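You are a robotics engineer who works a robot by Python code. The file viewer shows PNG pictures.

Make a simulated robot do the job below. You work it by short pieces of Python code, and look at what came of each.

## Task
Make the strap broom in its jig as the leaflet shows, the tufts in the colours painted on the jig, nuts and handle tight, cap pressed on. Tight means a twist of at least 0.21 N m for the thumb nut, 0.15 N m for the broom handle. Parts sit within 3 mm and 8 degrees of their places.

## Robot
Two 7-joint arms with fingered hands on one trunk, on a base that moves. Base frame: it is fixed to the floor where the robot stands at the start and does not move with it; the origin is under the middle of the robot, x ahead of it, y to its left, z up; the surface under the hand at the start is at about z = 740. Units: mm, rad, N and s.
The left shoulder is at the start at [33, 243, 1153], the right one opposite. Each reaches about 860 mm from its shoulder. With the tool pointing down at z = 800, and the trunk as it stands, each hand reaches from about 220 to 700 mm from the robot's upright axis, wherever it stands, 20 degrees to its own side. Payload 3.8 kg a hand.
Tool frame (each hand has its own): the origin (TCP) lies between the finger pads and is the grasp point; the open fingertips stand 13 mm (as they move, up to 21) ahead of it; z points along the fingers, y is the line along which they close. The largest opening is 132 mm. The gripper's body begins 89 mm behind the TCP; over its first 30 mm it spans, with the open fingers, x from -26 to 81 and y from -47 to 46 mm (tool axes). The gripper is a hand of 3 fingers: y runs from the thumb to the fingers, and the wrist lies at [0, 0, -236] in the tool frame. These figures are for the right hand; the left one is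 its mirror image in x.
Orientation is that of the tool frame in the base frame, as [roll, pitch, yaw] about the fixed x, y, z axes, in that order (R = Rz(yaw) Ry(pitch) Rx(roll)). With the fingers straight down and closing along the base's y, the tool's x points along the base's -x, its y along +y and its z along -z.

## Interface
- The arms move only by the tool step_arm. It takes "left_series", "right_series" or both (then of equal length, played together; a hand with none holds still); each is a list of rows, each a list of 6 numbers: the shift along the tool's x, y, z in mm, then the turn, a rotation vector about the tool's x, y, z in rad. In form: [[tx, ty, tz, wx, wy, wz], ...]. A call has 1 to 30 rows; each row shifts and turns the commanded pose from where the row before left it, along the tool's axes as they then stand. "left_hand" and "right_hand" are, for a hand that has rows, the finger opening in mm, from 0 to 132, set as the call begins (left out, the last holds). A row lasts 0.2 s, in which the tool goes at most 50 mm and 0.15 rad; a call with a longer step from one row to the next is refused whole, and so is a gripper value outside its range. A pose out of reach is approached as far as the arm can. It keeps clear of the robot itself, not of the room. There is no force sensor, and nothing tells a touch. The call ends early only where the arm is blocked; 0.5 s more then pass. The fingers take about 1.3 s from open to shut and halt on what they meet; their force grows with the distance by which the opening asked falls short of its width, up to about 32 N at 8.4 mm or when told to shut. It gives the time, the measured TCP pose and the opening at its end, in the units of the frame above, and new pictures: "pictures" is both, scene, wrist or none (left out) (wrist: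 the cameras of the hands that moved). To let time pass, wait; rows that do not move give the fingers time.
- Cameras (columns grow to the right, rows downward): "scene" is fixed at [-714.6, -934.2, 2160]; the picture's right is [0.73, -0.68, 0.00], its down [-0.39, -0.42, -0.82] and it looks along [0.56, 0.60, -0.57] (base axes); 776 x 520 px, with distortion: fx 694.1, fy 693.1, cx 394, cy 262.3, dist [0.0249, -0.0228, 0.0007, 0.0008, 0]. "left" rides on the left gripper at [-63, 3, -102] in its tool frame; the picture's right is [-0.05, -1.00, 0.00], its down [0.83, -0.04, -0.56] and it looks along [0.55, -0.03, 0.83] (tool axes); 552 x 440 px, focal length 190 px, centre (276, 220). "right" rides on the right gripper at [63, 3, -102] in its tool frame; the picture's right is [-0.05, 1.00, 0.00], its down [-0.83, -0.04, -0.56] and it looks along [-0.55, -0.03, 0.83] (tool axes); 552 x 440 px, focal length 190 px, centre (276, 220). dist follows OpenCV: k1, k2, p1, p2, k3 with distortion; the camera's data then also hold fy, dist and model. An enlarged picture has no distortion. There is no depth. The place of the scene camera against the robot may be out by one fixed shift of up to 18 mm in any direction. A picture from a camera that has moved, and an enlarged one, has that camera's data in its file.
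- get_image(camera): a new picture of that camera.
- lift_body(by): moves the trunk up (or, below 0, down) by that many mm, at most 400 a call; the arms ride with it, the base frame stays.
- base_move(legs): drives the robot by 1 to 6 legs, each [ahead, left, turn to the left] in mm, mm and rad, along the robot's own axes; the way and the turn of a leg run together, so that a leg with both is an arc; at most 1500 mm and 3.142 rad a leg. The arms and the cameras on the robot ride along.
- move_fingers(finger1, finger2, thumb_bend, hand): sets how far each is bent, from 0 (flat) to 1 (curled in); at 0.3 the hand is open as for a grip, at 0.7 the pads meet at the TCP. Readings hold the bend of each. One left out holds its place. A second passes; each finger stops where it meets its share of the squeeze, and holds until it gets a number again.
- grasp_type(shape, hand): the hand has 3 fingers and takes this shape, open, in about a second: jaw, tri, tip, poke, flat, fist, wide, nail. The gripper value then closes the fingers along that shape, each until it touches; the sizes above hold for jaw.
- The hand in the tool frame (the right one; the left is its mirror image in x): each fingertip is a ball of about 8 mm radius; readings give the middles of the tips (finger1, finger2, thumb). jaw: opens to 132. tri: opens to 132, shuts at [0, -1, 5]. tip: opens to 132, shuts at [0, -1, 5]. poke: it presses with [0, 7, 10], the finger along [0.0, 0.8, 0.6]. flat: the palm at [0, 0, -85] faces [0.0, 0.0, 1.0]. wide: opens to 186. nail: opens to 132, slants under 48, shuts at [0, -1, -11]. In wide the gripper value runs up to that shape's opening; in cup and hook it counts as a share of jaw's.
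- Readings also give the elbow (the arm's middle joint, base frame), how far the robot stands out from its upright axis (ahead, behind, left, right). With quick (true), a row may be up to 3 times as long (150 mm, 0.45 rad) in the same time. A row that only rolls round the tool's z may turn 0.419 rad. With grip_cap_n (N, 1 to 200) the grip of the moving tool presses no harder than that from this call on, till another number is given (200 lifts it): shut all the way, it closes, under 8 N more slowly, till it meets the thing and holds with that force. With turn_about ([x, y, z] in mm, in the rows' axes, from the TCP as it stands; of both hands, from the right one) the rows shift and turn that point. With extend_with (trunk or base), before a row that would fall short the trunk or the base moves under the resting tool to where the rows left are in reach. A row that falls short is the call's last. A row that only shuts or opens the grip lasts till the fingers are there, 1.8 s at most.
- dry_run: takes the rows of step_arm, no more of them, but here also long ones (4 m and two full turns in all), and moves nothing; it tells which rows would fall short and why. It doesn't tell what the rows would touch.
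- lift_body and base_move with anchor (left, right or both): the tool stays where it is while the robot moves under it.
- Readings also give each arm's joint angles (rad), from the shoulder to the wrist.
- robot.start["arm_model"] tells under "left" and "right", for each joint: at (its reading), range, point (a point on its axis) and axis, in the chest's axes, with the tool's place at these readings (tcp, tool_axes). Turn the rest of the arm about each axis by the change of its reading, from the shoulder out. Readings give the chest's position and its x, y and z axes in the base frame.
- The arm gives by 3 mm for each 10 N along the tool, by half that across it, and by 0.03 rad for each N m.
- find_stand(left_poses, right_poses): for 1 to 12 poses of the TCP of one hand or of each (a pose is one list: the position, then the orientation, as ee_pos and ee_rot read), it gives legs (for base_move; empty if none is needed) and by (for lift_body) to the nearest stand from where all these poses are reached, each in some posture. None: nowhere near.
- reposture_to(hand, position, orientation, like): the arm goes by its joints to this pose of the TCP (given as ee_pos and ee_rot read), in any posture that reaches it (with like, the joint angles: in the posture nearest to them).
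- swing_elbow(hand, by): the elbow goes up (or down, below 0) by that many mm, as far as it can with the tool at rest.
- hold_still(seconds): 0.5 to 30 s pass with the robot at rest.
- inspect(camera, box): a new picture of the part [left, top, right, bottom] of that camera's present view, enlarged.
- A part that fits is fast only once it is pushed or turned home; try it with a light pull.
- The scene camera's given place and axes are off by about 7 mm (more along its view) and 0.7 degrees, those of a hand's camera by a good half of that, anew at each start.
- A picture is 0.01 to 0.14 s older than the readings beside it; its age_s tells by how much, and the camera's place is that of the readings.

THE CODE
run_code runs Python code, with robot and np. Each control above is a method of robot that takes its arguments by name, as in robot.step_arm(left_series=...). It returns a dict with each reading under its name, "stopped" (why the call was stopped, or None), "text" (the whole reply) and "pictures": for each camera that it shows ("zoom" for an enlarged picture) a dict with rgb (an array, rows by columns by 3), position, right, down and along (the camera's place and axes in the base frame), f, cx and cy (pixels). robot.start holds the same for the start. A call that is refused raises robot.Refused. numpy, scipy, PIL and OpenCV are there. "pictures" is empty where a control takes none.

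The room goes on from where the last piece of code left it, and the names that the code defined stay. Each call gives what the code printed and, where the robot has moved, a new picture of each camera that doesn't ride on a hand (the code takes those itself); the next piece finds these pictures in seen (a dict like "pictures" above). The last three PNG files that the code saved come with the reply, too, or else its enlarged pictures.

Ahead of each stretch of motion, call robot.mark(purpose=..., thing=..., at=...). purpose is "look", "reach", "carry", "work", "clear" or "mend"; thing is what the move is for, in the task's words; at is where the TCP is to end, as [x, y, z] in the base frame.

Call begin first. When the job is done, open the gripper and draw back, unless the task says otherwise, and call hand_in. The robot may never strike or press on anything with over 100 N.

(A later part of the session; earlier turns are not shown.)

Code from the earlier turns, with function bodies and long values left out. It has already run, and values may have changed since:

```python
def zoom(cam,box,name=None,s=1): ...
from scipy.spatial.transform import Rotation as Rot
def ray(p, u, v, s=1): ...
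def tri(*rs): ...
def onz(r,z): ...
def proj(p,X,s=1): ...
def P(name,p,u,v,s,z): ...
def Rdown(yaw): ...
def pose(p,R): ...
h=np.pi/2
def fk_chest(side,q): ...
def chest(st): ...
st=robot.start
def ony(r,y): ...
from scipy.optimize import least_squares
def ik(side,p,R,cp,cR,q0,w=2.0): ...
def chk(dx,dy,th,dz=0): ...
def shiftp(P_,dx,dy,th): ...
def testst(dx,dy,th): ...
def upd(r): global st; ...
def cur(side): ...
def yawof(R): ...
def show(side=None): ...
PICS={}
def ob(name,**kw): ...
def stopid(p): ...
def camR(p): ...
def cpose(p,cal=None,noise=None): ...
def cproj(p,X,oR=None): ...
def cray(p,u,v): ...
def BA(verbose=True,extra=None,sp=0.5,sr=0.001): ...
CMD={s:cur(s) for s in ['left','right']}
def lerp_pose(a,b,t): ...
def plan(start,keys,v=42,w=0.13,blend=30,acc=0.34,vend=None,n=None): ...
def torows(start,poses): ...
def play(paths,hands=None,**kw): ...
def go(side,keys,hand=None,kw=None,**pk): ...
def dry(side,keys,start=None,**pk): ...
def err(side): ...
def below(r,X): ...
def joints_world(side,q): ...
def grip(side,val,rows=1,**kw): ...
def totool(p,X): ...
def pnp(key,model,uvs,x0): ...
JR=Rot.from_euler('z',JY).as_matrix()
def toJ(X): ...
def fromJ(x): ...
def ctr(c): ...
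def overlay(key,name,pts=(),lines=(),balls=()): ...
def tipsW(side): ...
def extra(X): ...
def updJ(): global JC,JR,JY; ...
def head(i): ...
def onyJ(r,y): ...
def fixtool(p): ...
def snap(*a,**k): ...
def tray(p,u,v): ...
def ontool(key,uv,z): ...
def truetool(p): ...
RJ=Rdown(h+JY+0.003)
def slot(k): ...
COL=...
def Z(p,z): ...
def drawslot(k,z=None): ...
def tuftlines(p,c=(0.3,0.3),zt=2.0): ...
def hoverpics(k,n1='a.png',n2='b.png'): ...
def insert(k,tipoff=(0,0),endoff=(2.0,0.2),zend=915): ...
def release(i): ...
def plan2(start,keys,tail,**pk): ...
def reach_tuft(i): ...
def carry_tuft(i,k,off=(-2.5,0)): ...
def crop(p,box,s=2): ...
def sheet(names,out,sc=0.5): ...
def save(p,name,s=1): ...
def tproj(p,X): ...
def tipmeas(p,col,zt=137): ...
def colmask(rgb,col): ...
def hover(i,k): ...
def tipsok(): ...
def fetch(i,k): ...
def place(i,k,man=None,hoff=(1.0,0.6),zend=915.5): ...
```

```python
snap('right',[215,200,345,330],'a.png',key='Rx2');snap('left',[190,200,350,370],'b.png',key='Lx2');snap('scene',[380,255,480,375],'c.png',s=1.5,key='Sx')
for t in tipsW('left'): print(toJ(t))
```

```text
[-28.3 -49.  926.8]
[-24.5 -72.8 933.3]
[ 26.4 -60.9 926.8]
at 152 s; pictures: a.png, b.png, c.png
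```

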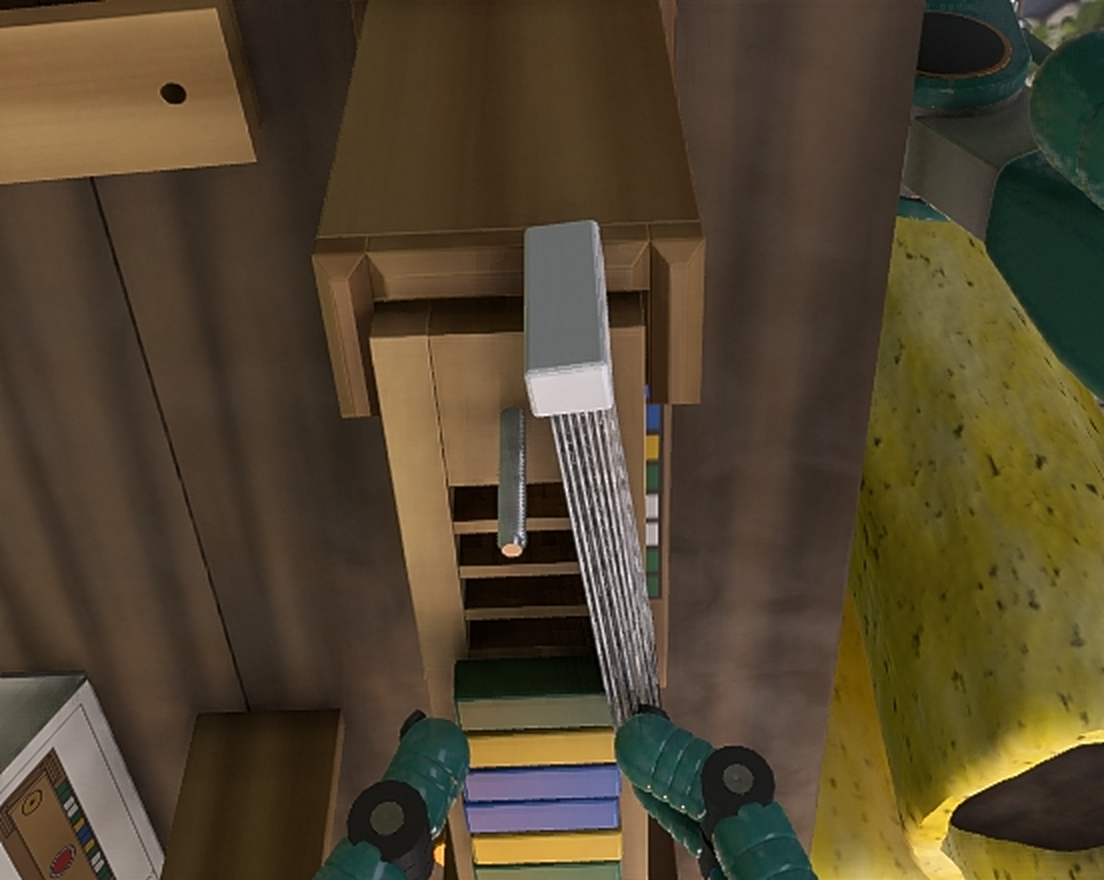

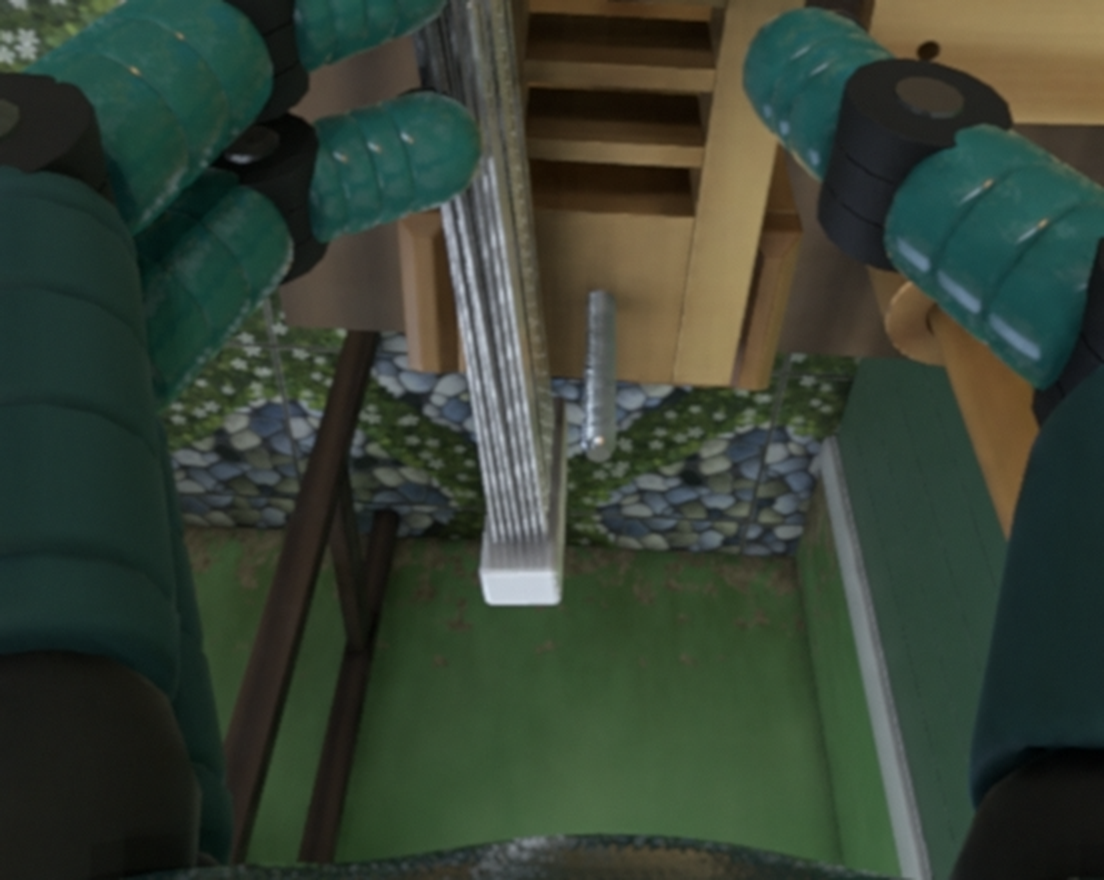

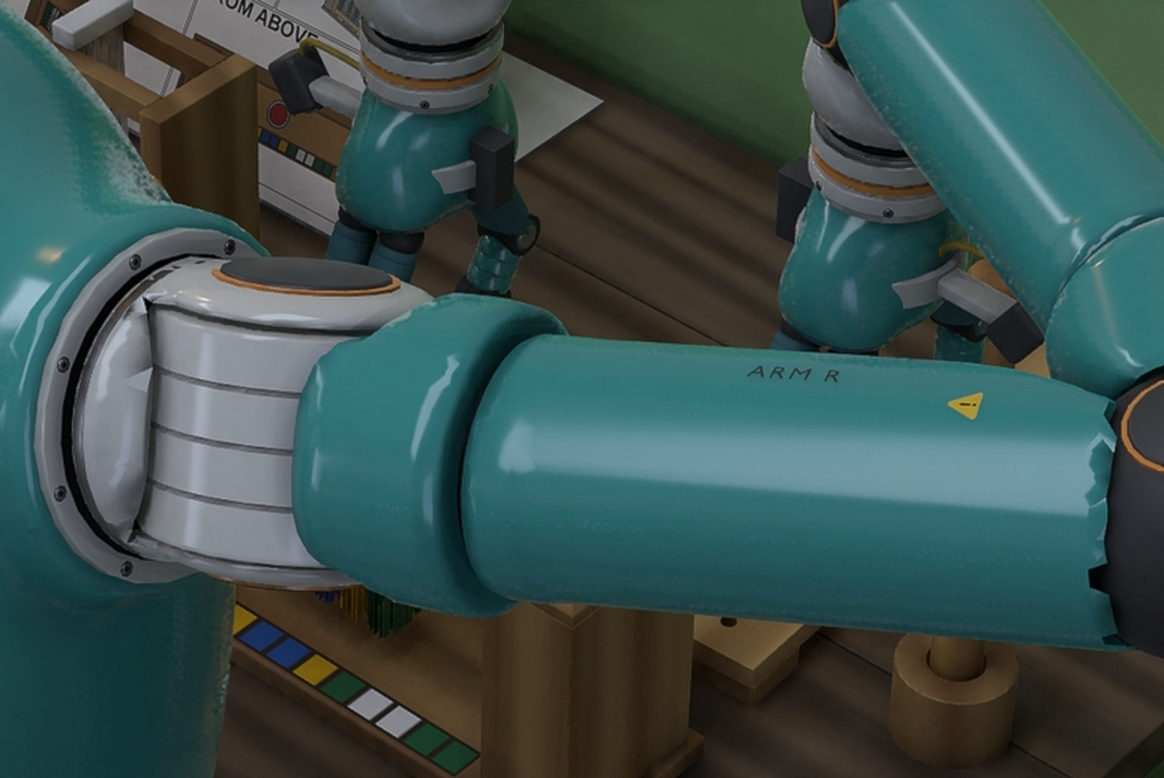

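```python
C=[]
for a,b in [((526,371),(561,605)),((610,362),(484,605)),((533,417),(561,571)),((614,408),(480,570))]:
    X,e=tri(cray('Rx2',*a),cray('Lx2',*b));C.append(toJ(X));print(toJ(X),e)
C=np.array(C);print('upper end centre',C.mean(0))
X,e=tri(cray('Rx2',512,549),cray('Lx2',599,450));print('stud top',toJ(X),e)
X,e=tri(cray('Rx2',371,338),cray('Lx2',733,387));print('comb corner',toJ(X),e)
for y in (-180,-183,-186): print(y,[onyJ(cray('Rx2',*uv),y) for uv in [(525,231),(597,220)]])
for z in (920,923,926): print(z,[toJ(onz(cray('Rx2',*uv),z)) for uv in [(552,417),(606,411),(620,725),(652,705)]])
print([toJ(onz(cray('Lx',*uv),z)) for uv,z in [((432,386),893),((457,386),893),((460,430),925)]])
show('right');print(st['right_elbow'])
```

```text
[  -4.2 -190.5  931.2] [0. 0.]
[ -19.7 -191.9  931.3] [0.3 0.3]
[  -4.8 -178.4  930.9] [0.1 0.1]
[ -20.3 -179.8  930.8] [0.4 0.4]
upper end centre [ -12.3 -185.1  931.1]
stud top [   1.  -140.4  930.4] [0.3 0.3]
comb corner [  31.  -165.6  893.7] [0.3 0.3]
-180 [array([  -3.5, -180. ,  876.9]), array([ -19.5, -180. ,  874.1])]
-183 [array([  -3.6, -183. ,  880.7]), array([ -19.4, -183. ,  878. ])]
-186 [array([  -3.8, -186. ,  884.6]), array([ -19.2, -186. ,  881.9])]
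920 [array([  -8.1, -166.9,  920. ]), array([ -18.8, -167.9,  920. ]), array([-20.2, -60.2, 920. ]), array([-28. , -68.1, 920. ])]
923 [array([  -8.2, -170. ,  923. ]), array([ -18.7, -171. ,  923. ]), array([-20.1, -65.1, 923. ]), array([-27.7, -72.9, 923. ])]
926 [array([  -8.2, -173.1,  926. ]), array([ -18.6, -174.2,  926. ]), array([-19.9, -70. , 926. ]), array([-27.4, -77.6, 926. ])]
[array([-27.1, -58.1, 893. ]), array([-23.1, -57.9, 893. ]), array([-19.1, -49.5, 925. ])]
right [ 385.3  -66.6 1001.3] yaw 1.6426 z-axis [-0.0017, 0.0009, -1.0] open 98.5 tips [[11.3, 57.8, 5.1], [-12.1, 57.1, 4.6], [0.2, -59.4, 3.9]] q [1.43, 1.63, -0.91, 2.39, 1.84, -1.57, -2.08] t 151.9
[233.6, -327.2, 1231.8]
at 152 s; pictures: none, as the robot has not moved
```

```python
def frameJ(z,x):
    z=JR@np.array(z,float);z/=np.linalg.norm(z);x=JR@np.array(x,float);x-=z*(x@z);x/=np.linalg.norm(x);return np.array([x,np.cross(z,x),z]).T
RS=frameJ([-0.085,1,0],[0,0,-1]);HC=fromJ([-12.3,-184.5,909.8])
G=HC-RS[:,2]*4.8;PRE=G-RS[:,2]*45
print(G,PRE,CMD['right'][0])
dry('right',[(PRE,RS),(G,RS)]);
cp,cR=chest(st);q=np.array(st['right_joint angles'])
for P_,R_ in plan(CMD['right'],[(PRE,RS),(G,RS)]):
    q,e,er=ik('right',P_,R_,cp,cR,q);J=joints_world('right',q);print(P_,np.round(q,2).tolist(),round(e,1),'elbow',J[3],'wrist',J[5])
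```

```text
[373.9  39.5 909.8] [380.9  -4.9 909.8] [ 385.  -70. 1000.]
15 rows: every row is in reach
right fingertips at the last pose, as now bent (base frame): [[316.0, 36.0, 898.0], [317.0, 36.0, 922.0], [432.0, 53.0, 910.0]]
[384.9 -68.2 997.5] [1.4, 1.66, -0.91, 2.38, 1.86, -1.51, -2.13] 0.0 elbow [ 223.3 -329.3 1232.6] wrist [ 386.2  -78.5 1233.7]
[384.7 -64.6 992.5] [1.35, 1.71, -0.91, 2.36, 1.91, -1.41, -2.21] 0.0 elbow [ 208.1 -333.7 1236. ] wrist [ 388.4  -95.2 1226.8]
[384.3 -59.3 985.1] [1.29, 1.78, -0.93, 2.34, 1.98, -1.27, -2.34] 0.0 elbow [ 189.2 -337.8 1241.1] wrist [ 391.7 -119.4 1213.6]
[384.  -54.  977.8] [1.23, 1.82, -0.96, 2.3, 2.08, -1.15, -2.5] 0.0 elbow [ 175.5 -340.  1244.8] wrist [ 395.  -142.6 1196.6]
[383.6 -48.6 970.4] [1.17, 1.85, -1.0, 2.27, 2.2, -1.05, -2.67] 0.0 elbow [ 167.5 -341.3 1245.7] wrist [ 398.4 -164.3 1176. ]
[383.3 -43.3 963. ] [1.11, 1.86, -1.04, 2.22, 2.34, -0.98, -2.85] 0.0 elbow [ 164.8 -342.5 1243. ] wrist [ 401.6 -184.1 1152. ]
[383.  -38.  955.7] [0.63, 1.8, -0.6, 2.15, 2.45, -0.98, -2.98] 0.1 elbow [ 161.8 -348.4 1218.6] wrist [ 404.8 -201.4 1125. ]
[382.6 -32.7 948.3] [0.29, 1.61, -0.24, 2.08, 2.41, -1.09, -2.98] 0.0 elbow [ 150.6 -356.8 1155.2] wrist [ 407.7 -216.3 1095.1]
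[382.3 -27.4 940.9] [0.22, 1.41, -0.13, 2.02, 2.36, -1.2, -2.98] 0.0 elbow [ 140.1 -352.7 1092. ] wrist [ 410.3 -228.  1062.8]
[382.  -22.1 933.6] [0.19, 1.21, -0.05, 1.95, 2.31, -1.32, -2.98] 0.0 elbow [ 130.8 -336.1 1031.6] wrist [ 412.7 -236.4 1028.5]
[381.6 -16.8 926.2] [0.19, 1.01, 0.01, 1.88, 2.27, -1.44, -2.98] 0.0 elbow [ 123.8 -308.6  977. ] wrist [ 414.7 -241.2  992.7]
[381.3 -11.5 918.8] [0.19, 0.82, 0.08, 1.81, 2.24, -1.57, -2.98] 0.0 elbow [ 119.9 -272.6  930.7] wrist [ 416.4 -242.3  955.8]
[380.3  -1.8 911.5] [0.2, 0.64, 0.14, 1.74, 2.21, -1.68, -2.98] 0.0 elbow [ 118.8 -231.6  894. ] wrist [ 416.9 -235.2  918.3]
[376.1  25.6 909.8] [0.2, 0.59, 0.1, 1.78, 2.18, -1.64, -2.97] 0.0 elbow [ 115.2 -217.7  883.8] wrist [ 413.  -207.9  909.7]
[373.9  39.5 909.8] [0.19, 0.58, 0.08, 1.81, 2.16, -1.61, -2.96] 0.0 elbow [ 113.8 -212.5  880.3] wrist [ 410.8 -194.   909.7]
at 152 s; pictures: scene
```

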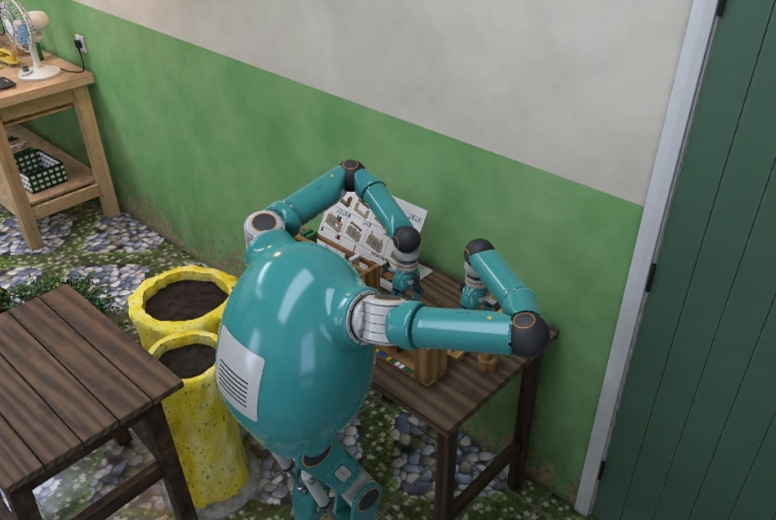

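```python
RS=frameJ([-0.085,1,0],[0,0,1]);R0_=CMD['right'][1];P0_=CMD['right'][0]
def Rt(t):
    A=Rot.from_rotvec(JR[:,0]*h*t).as_matrix();return Rot.from_euler('z',0.085*t).as_matrix()@A@R0_@Rot.from_euler('z',np.pi*t).as_matrix()
print(Rot.from_matrix(Rt(1).T@RS).magnitude())
keys=[(P0_+(PRE-P0_)*t,Rt(t)) for t in (.25,.5,.75)]+[(PRE,RS)]
dry('right',keys+[(G,RS)],w=.148);
q=np.array(st['right_joint angles'])
for P_,R_ in plan(CMD['right'],keys+[(G,RS)],w=.148)[::3]:
    q,e,er=ik('right',P_,R_,cp,cR,q);J=joints_world('right',q);print(P_,np.round(q,2).tolist(),round(e,1),'elbow',J[3],'wrist',J[5],'cam',P_+R_@[63,3,-102])
```

```text
0.0012032975768134426
26 rows: every row is in reach
right fingertips at the last pose, as now bent (base frame): [[431.0, 54.0, 922.0], [430.0, 54.0, 898.0], [316.0, 35.0, 910.0]]
[384.9 -69.  998.7] [1.41, 1.65, -0.92, 2.38, 1.86, -1.54, -2.06] 0.0 elbow [ 228.7 -327.5 1231.3] wrist [ 387.5  -74.1 1235. ] cam [ 384.8 -134.3 1099.3]
[384.5 -61.5 988.2] [1.34, 1.73, -0.94, 2.32, 1.97, -1.36, -1.89] 0.0 elbow [ 203.3 -335.1 1236.6] wrist [ 398.  -108.7 1219.5] cam [ 367.1 -139.6 1077.6]
[383.9 -53.  976.5] [1.25, 1.83, -1.01, 2.3, 2.1, -1.13, -1.71] 0.0 elbow [ 173.6 -339.9 1246.5] wrist [ 395.3 -146.4 1193.4] cam [ 344.5 -135.3 1054.3]
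[383.4 -44.6 964.8] [1.17, 1.84, -1.07, 2.22, 2.31, -1.03, -1.59] 0.0 elbow [ 170.5 -341.9 1241.5] wrist [ 406.9 -178.8 1158. ] cam [ 335.3 -125.2 1039.5]
[382.9 -36.2 953.1] [1.09, 1.84, -1.15, 2.16, 2.55, -0.93, -1.49] 0.0 elbow [ 168.4 -343.9 1234.7] wrist [ 405.7 -206.7 1115.1] cam [ 330.  -112.9 1028.6]
[382.3 -27.8 941.5] [1.02, 1.75, -1.21, 2.04, 2.76, -0.98, -1.36] 0.0 elbow [ 184.  -345.5 1210.5] wrist [ 416.7 -226.1 1065.5] cam [ 340.9 -105.9 1022.5]
[381.8 -19.4 929.9] [0.61, 1.61, -0.84, 1.94, 2.84, -1.06, -1.07] 0.0 elbow [ 178.7 -351.4 1154.6] wrist [ 415.9 -238.7 1011.3] cam [ 356.2 -102.7 1012.3]
[381.3 -11.1 918.4] [0.47, 1.41, -0.7, 1.8, 2.84, -1.22, -0.7] 0.0 elbow [ 177.5 -344.5 1086.9] wrist [ 424.5 -240.8  953.8] cam [ 383.2 -104.1  994.2]
[376.1  25.4 909.8] [0.4, 1.25, -0.66, 1.79, 2.84, -1.19, -0.42] 0.0 elbow [ 171.  -330.6 1036. ] wrist [ 412.9 -208.1  909.8] cam [395.  -74.9 972.8]
at 152 s; pictures: scene
```

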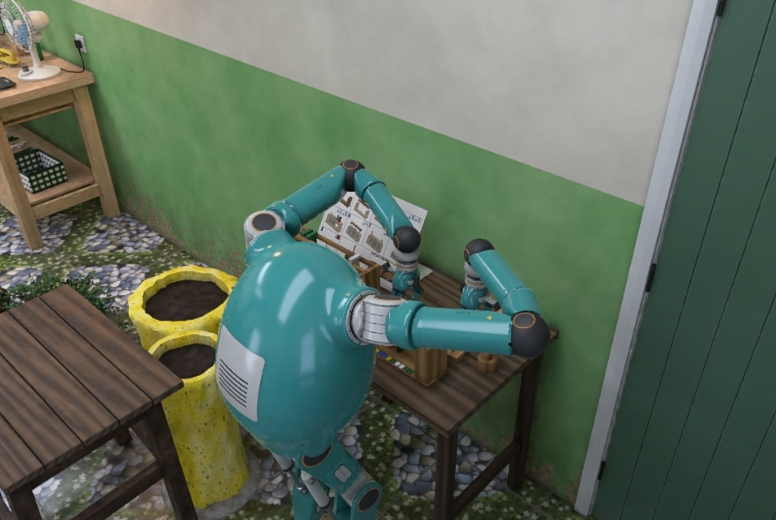

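```python
robot.mark(purpose='mend',thing='white tuft',at=list(G))
go('right',keys,hand=48,w=.146,acc=.4,blend=25)
err('right');show('right');err('left');show('left');print(st['right_elbow'])
snap('right',[190,150,360,300],'a.png',key='Ry');snap('left',[190,170,350,370],'b.png',key='Ly');
```

```text
STOPPED stopped in row 21 (left hand): the arm was blocked; the commanded pose is now the measured one
!! off right [  1.7 -16.   25.3] 0.911
t: 156.4
left_ee_pos: [376.6, 167.3, 935.1]
left_ee_rot: [3.098, -0.029, -1.499]
left_opening: 56.8
left_shape: jaw
left_bend: [0.6, 0.47, 0.58]
left_fingertips: [[-12.3, 25.6, 3.6], [12.4, 43.7, 9.3], [-0.3, -29.1, 4.0]]
left_joint angles: [1.941, 0.581, -1.463, 2.021, -1.433, 1.323, 1.894]
left_elbow: [437.5, 460.8, 1232.5]
right_ee_pos: [382.6, -20.9, 935.1]
right_ee_rot: [2.111, -0.674, 2.924]
right_opening: 47.4
right_shape: jaw
right_bend: [0.55, 0.56, 0.55]
right_fingertips: [[11.5, 32.5, 4.9], [-11.8, 31.6, 4.9], [0.6, -33.3, 3.9]]
right_joint angles: [0.737, 1.679, -0.972, 1.984, 2.852, -1.011, -1.19]
right_elbow: [182.0, -351.2, 1179.1]
right joints allow a turn about the tool's z of: [4.189, -2.618]
trunk travel left (down, up): [-454.0, 28.0]
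robot x, y, heading: [61.7, 205.6, -0.002]
stands out: [432.0, 280.0, 325.0, 625.0]
chest position: [71.0, 205.1, 1159.5]
chest axes: [[0.9695, -0.0003, -0.2452], [0.0001, 1.0, -0.0007], [0.2452, 0.0007, 0.9695]]
stopped in row 21 (left hand): the arm was blocked; the commanded pose is now the measured one
Traceback (most recent call last):
  File "code63", line 3, in <module>
    go('right',keys,hand=48,w=.146,acc=.4,blend=25)
    ~~^^^^^^^^^^^^^^^^^^^^^^^^^^^^^^^^^^^^^^^^^^^^^
  File "code16", line 52, in go
    return play({side:plan(CMD[side],keys,**pk)},{side:hand},**(kw or {}))
  File "code16", line 49, in play
    if bad: raise RuntimeError('move fell short')
            ^^^^^^^^^^^^^^^^^^^^^^^^^^^^^^^^^^^^^
RuntimeError: move fell short
at 157 s; pictures: scene
```

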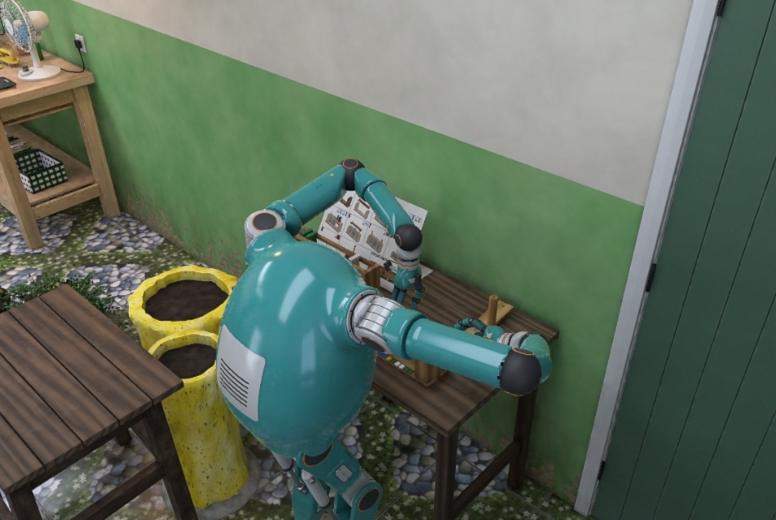

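```python
for s in CMD: CMD[s]=cur(s)
snap('right',None,'c.png',key='Ry');snap('left',[150,110,400,330],'a.png',key='Ly');snap('scene',[375,265,475,365],'b.png',s=1.5,key='Sy')
for t in tipsW('left'): print(toJ(t))
```

```text
[-25.7 -49.8 932.3]
[-44.1 -74.6 928.1]
[ 28.9 -61.9 929.8]
at 157 s; pictures: c.png, a.png, b.png
```

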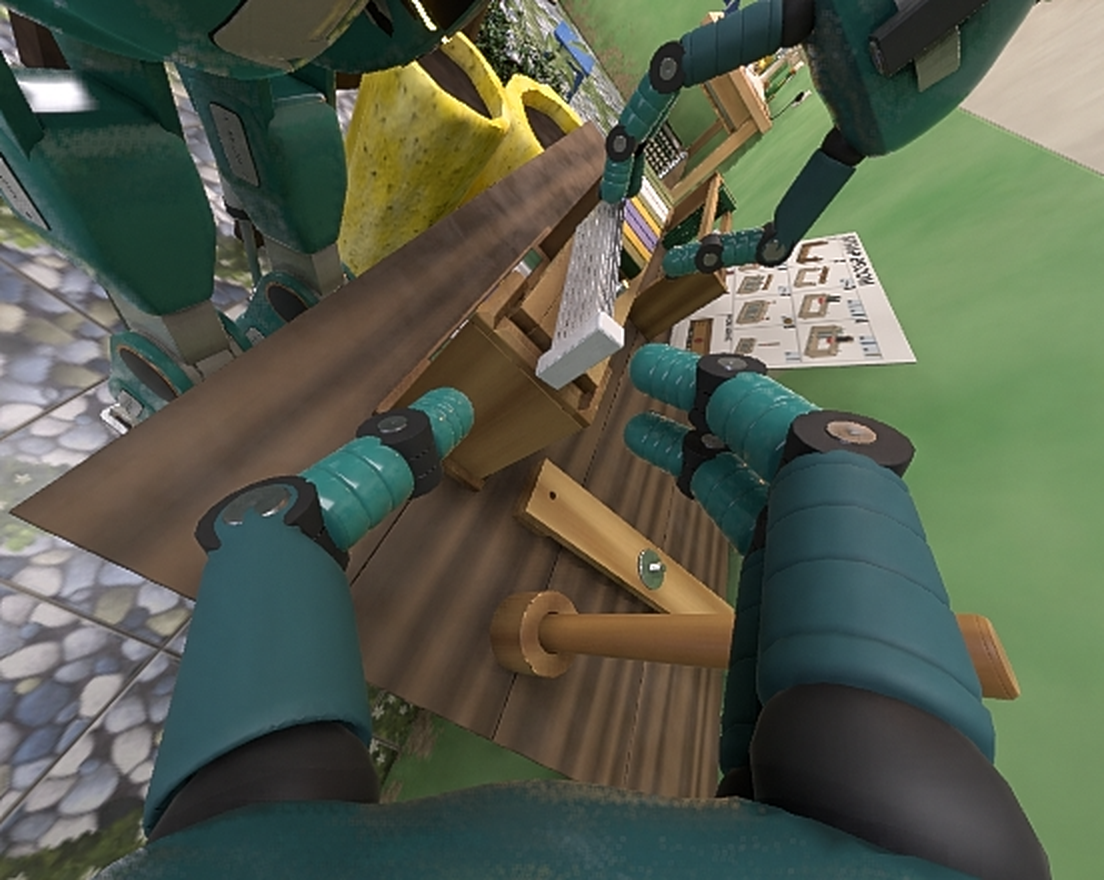

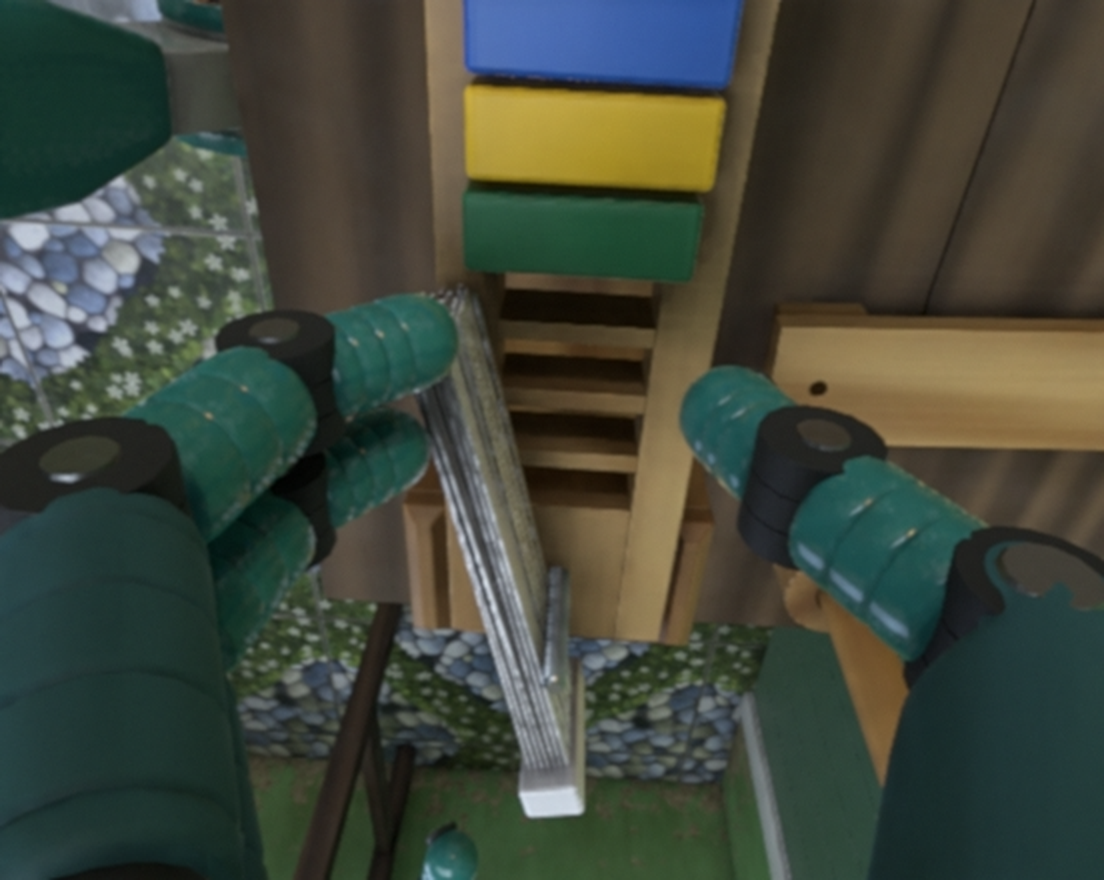

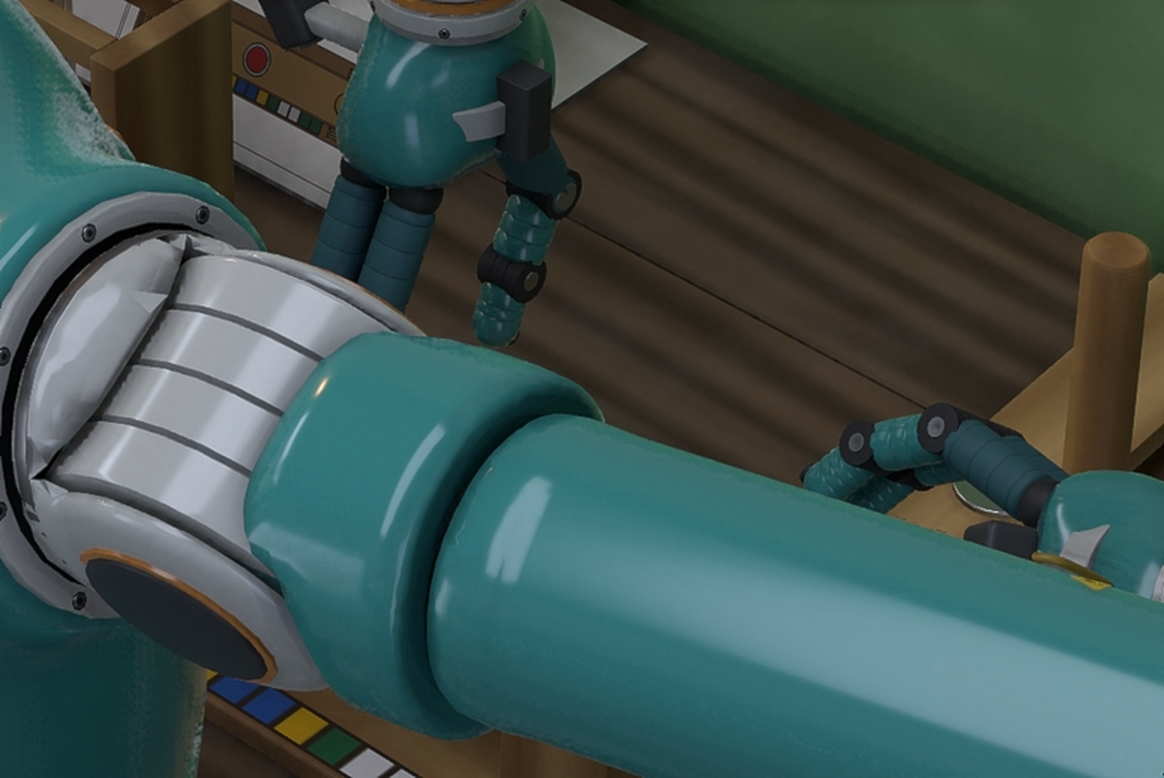

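```python
snap('right',[245,85,365,215],'a.png',key='Ry2');snap('left',[220,240,340,336],'b.png',key='Ly2');
```

```text
at 157 s; pictures: a.png, b.png
```

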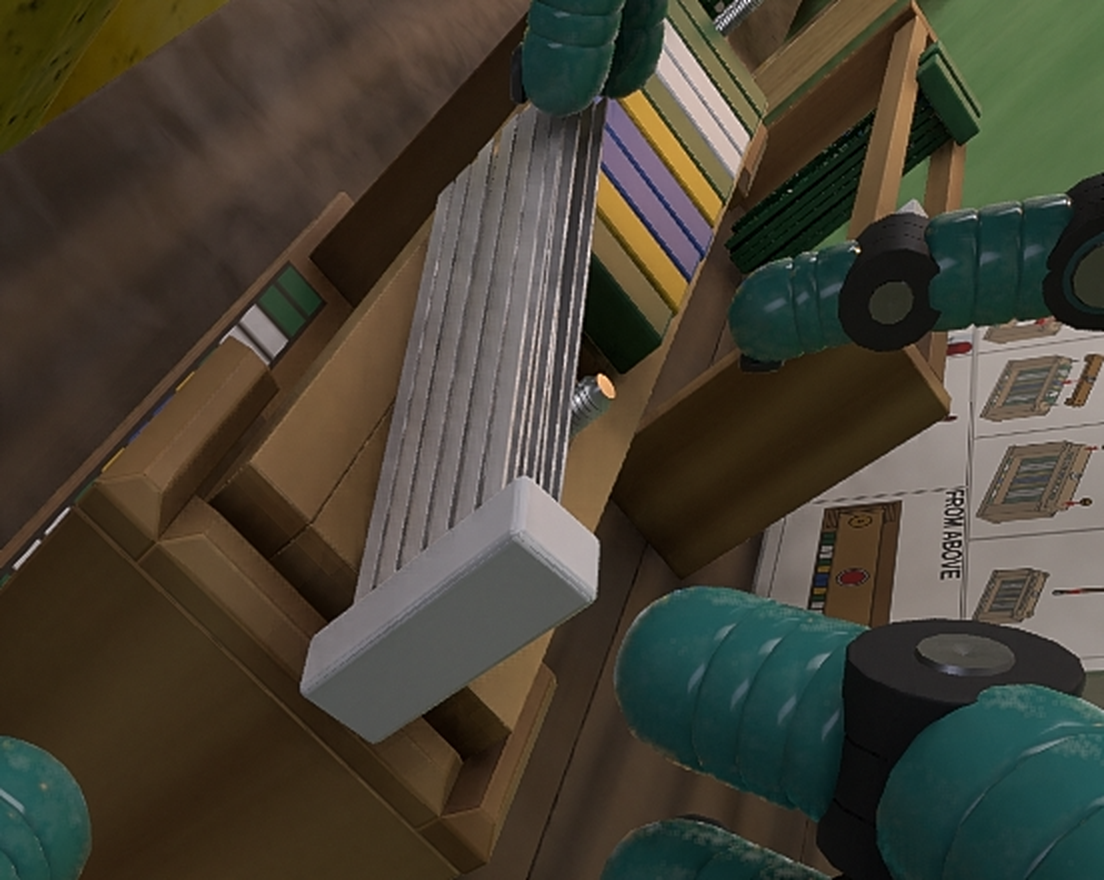

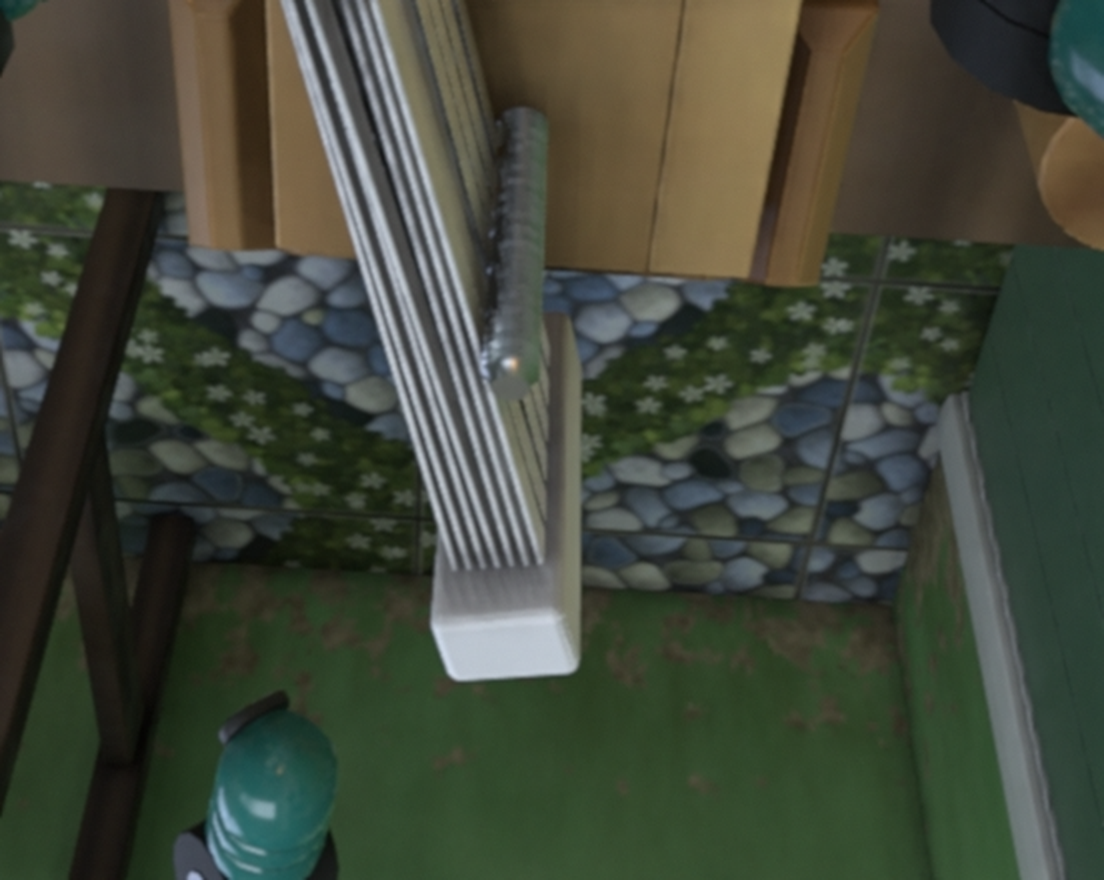

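```python
A,B,Cc=7.5,5.8,21.7
pts=[('Ry2',(-A,-B,Cc),(518,537)),('Ry2',(A,-B,Cc),(598,598)),('Ry2',(-A,-B,-Cc),(300,693)),('Ry2',(A,-B,-Cc),(375,744)),('Ry2',(-A,B,Cc),(525,475)),('Ry2',(A,B,Cc),(600,540)),('Ry2',(-A,B,-Cc),(309,640)),
('Ly2',(-A,B,Cc),(430,620)),('Ly2',(A,B,Cc),(557,612)),('Ly2',(-A,-B,Cc),(452,682)),('Ly2',(A,-B,Cc),(578,673)),('Ly2',(A,B,-Cc),(568,314))]
def f(x):
    R=Rot.from_rotvec(x[3:6]).as_matrix()
    return np.concatenate([cproj(PICS[k],fromJ(x[:3]+R@np.array(m))+(x[6:9] if k=='Ly2' else 0))-uv for k,m,uv in pts]+[x[6:9]*2])
r=least_squares(f,[-3,-185,909,0,0,.2,0,0,0]);print(r.x[:3],np.round(r.x[3:6],3).tolist(),r.x[6:],r.fun)
RH=Rot.from_rotvec(r.x[3:6]).as_matrix();HCJ=r.x[:3]
print('stud',toJ(tri(cray('Ry2',605,386),cray('Ly2',511,380))[0]))
RS=frameJ(RH[:,1],RH[:,2]);G=fromJ(HCJ)-RS[:,2]*4.8+RS[:,0]*1.5;PRE=G-RS[:,2]*40
print(np.round(RS,3).tolist(),G,PRE,CMD['right'][0])
dry('right',[(PRE,RS),(G,RS)],w=.14);
q=np.array(st['right_joint angles']);cp,cR=chest(st)
for P_,R_ in plan(CMD['right'],[(PRE,RS),(G,RS)],w=.14,blend=15)[::2]:
    q,e,er=ik('right',P_,R_,cp,cR,q);J=joints_world('right',q);print(P_,np.round(q,2).tolist(),round(e,1),'elbow',J[3],'wrist',J[5])
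```

```text
[   3.1 -183.6  909.7] [-0.033, 0.002, 0.249] [-0.6 -1.7  0.5] [-0.5 -4.6  0.2  2.7 -0.7  3.2  1.   3.9 -2.2 -3.3  0.3  0.1  1.9 -0.6 -0.2  3.7  3.   0.8 -0.2 -0.5  0.3 -1.5 -2.9 -3.8 -1.2 -3.3  1. ]
stud [   0.9 -140.3  928.9]
[[-0.005, 0.949, -0.315], [0.033, 0.315, 0.949], [0.999, -0.006, -0.033]] [390.   41.7 911.4] [402.6   3.8 912.7] [382.6 -20.9 935.1]
9 rows: every row is in reach
right fingertips at the last pose, as now bent (base frame): [[419.0, 56.0, 922.0], [419.0, 55.0, 898.0], [358.0, 34.0, 910.0]]
[383.5 -19.7 934. ] [0.71, 1.66, -0.95, 1.97, 2.84, -1.03, -1.15] 0.0 elbow [ 184.1 -349.6 1173.6] wrist [ 417.6 -234.8 1026. ]
[388.2 -13.9 928.8] [0.75, 1.56, -0.98, 1.87, 2.84, -1.14, -0.97] 0.0 elbow [ 201.3 -345.2 1146.8] wrist [ 438.5 -232.4 1003.7]
[393.8  -7.  922.5] [0.73, 1.43, -0.95, 1.75, 2.84, -1.26, -0.76] 0.0 elbow [ 215.7 -336.9 1110.3] wrist [ 458.5 -228.7  973.3]
[399.4  -0.1 916.3] [0.69, 1.31, -0.89, 1.64, 2.84, -1.37, -0.54] 0.0 elbow [ 223.5 -325.3 1071.6] wrist [ 472.2 -223.8  940. ]
[393.9  29.8 911.8] [0.67, 1.23, -0.88, 1.66, 2.84, -1.33, -0.41] 0.0 elbow [ 227.3 -315.8 1048.4] wrist [ 468.4 -194.5  919.5]
at 157 s; pictures: scene
```

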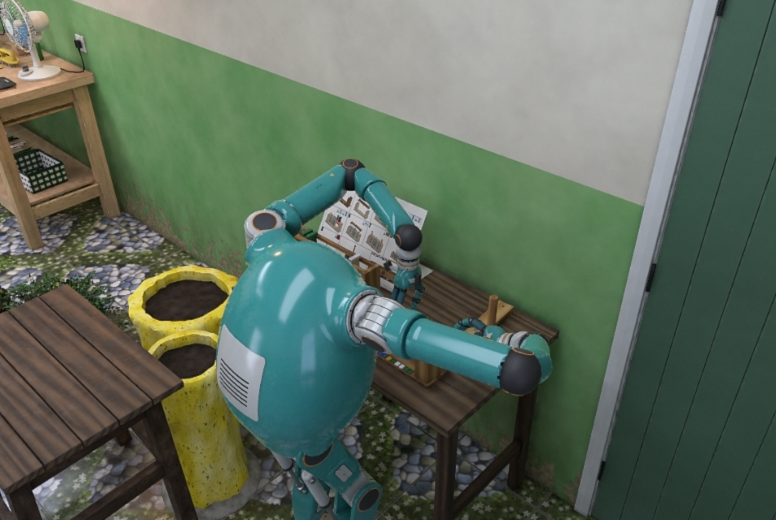

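```python
robot.mark(purpose='mend',thing='white tuft',at=list(G))
go('right',[(PRE,RS),(G,RS)],w=.14,v=30,blend=15,vend=3,acc=.4)
err('right');err('left');show('left')
a=snap('right',[200,130,360,270],key='Rz');b=snap('left',[220,240,340,336],'b.png',key='Lz')
def boxlines(c,R,h3):
    V={s:c+R@(np.array(s)*h3) for s in [(i,j,k) for i in(-1,1) for j in(-1,1) for k in(-1,1)]}
    return [[V[s],V[t]] for s in V for t in V if s<t and sum(x!=y for x,y in zip(s,t))==1]
overlay(a,'a.png',lines=boxlines(a['tp']+a['tR']@[-1.5,0,4.8],a['tR'],np.array([Cc,A,B])))
```

```text
right meas [391.7  41.6 910.1] err [ 1.7 -0.1 -1.3] [-0.0017, 0.0016, 0.0023] open 47.4 t 159.3
left meas [375.2 165.  934.6] err [-1.4 -2.3 -0.5] [0.0017, -0.0099, -0.0017] open 39.3 t 159.3
left [375.2 165.  934.6] yaw 1.6397 z-axis [-0.0316, -0.0303, -0.999] open 39.3 tips [[-12.4, 28.6, 5.2], [11.5, 21.7, 4.0], [-0.3, -29.1, 4.0]] q [1.94, 0.58, -1.47, 2.03, -1.45, 1.32, 1.9] t 159.3
at 159 s; pictures: scene, b.png, a.png
```

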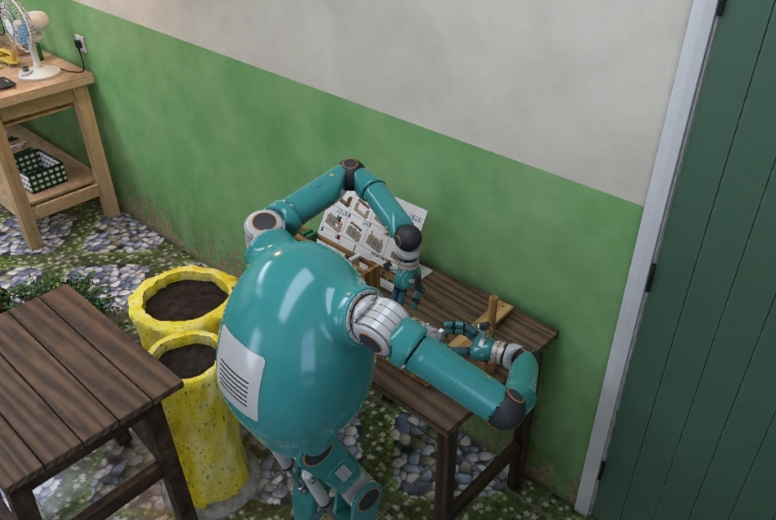

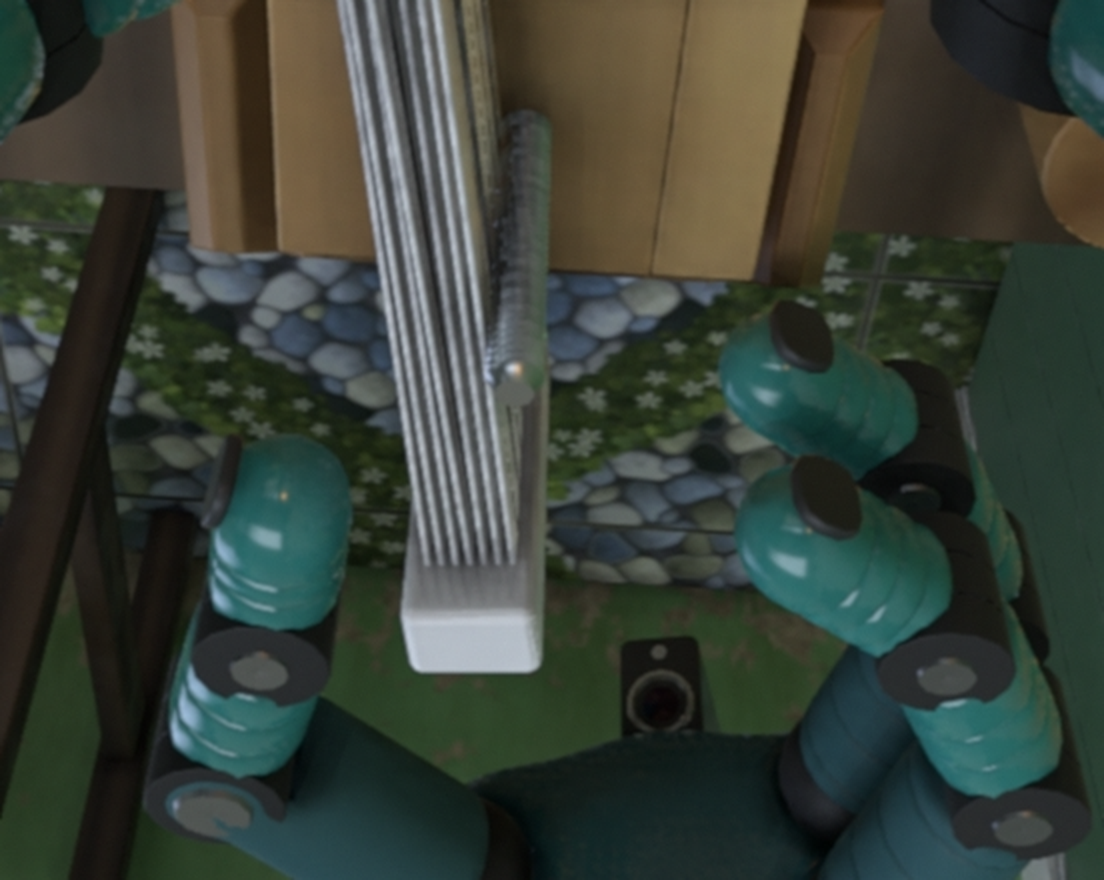

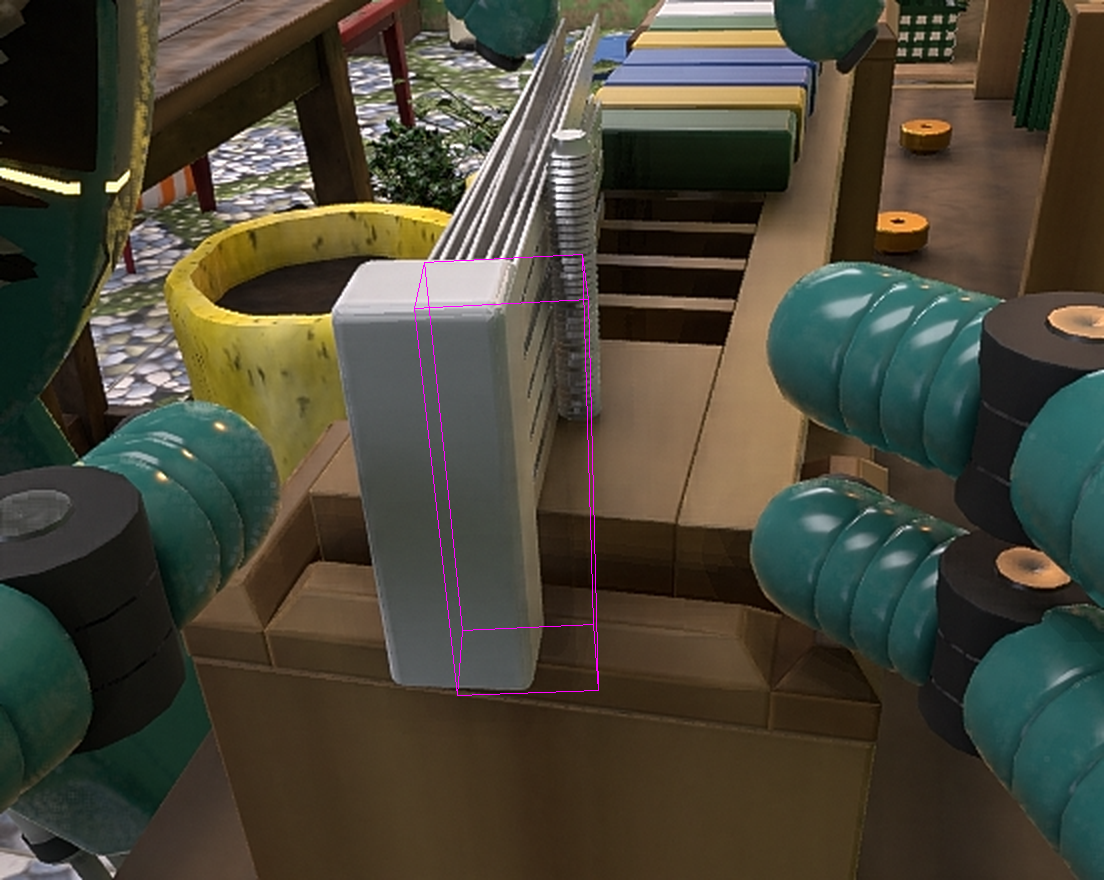

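```python
pts=[('Rz',(-A,-B,Cc),(333,316)),('Rz',(A,-B,Cc),(502,311)),('Rz',(-A,-B,-Cc),(393,685)),('Rz',(A,-B,-Cc),(531,689)),('Rz',(-A,B,Cc),(362,262)),('Rz',(A,B,Cc),(515,259)),
('Lz',(-A,B,Cc),(401,612)),('Lz',(A,B,Cc),(533,608)),('Lz',(-A,-B,Cc),(413,671)),('Lz',(A,-B,Cc),(541,671))]
def f(x):
    R=Rot.from_rotvec(x[3:6]).as_matrix()
    return np.concatenate([cproj(PICS[k],fromJ(x[:3]+R@np.array(m))+(x[6:9] if k=='Lz' else 0))-uv for k,m,uv in pts]+[x[6:9]*2])
r=least_squares(f,[-3,-185,909,0,0,.2,0,0,0]);print(r.x[:3],np.round(r.x[3:6],3).tolist(),r.x[6:],r.fun)
RH=Rot.from_rotvec(r.x[3:6]).as_matrix();HCJ=r.x[:3]
RS=frameJ(RH[:,1],RH[:,2]);G=fromJ(HCJ)-RS[:,2]*4.8+RS[:,0]*1.0+RS[:,1]*0.5
e=PICS['Rz']['tp']-CMD['right'][0];print(G,e)
assert np.linalg.norm(G-CMD['right'][0])<12 and abs(r.x[5]-.12)<.08
robot.mark(purpose='mend',thing='white tuft',at=list(G))
go('right',[(G-e*.7,RS)],v=5,w=.07,acc=.8,hand=40);err('right')
a=snap('right',[200,130,360,270],key='Rz2');overlay(a,'a.png',lines=boxlines(a['tp']+a['tR']@[-1.,0,4.8],a['tR'],np.array([Cc,A,B])))
```

```text
[  -0.8 -185.4  907.7] [-0.011, -0.001, 0.146] [-0.4  0.2 -0.1] [-0.1 -3.2 -1.  -0.6  1.2  0.4 -0.6 -0.3 -0.5  1.9  1.   1.9 -0.8  1.5 -0.2  2.8  0.4 -1.1  0.8 -3.3 -0.8  0.5 -0.2]
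[386.2  39.6 908.8] [ 3.2 -1.6 -1.3]
right meas [384.4  41.1 908.5] err [ 0.5  0.4 -1.2] [-0.005, 0.0012, 0.0031] open 39.2 t 160.2
at 160 s; pictures: scene, a.png
```

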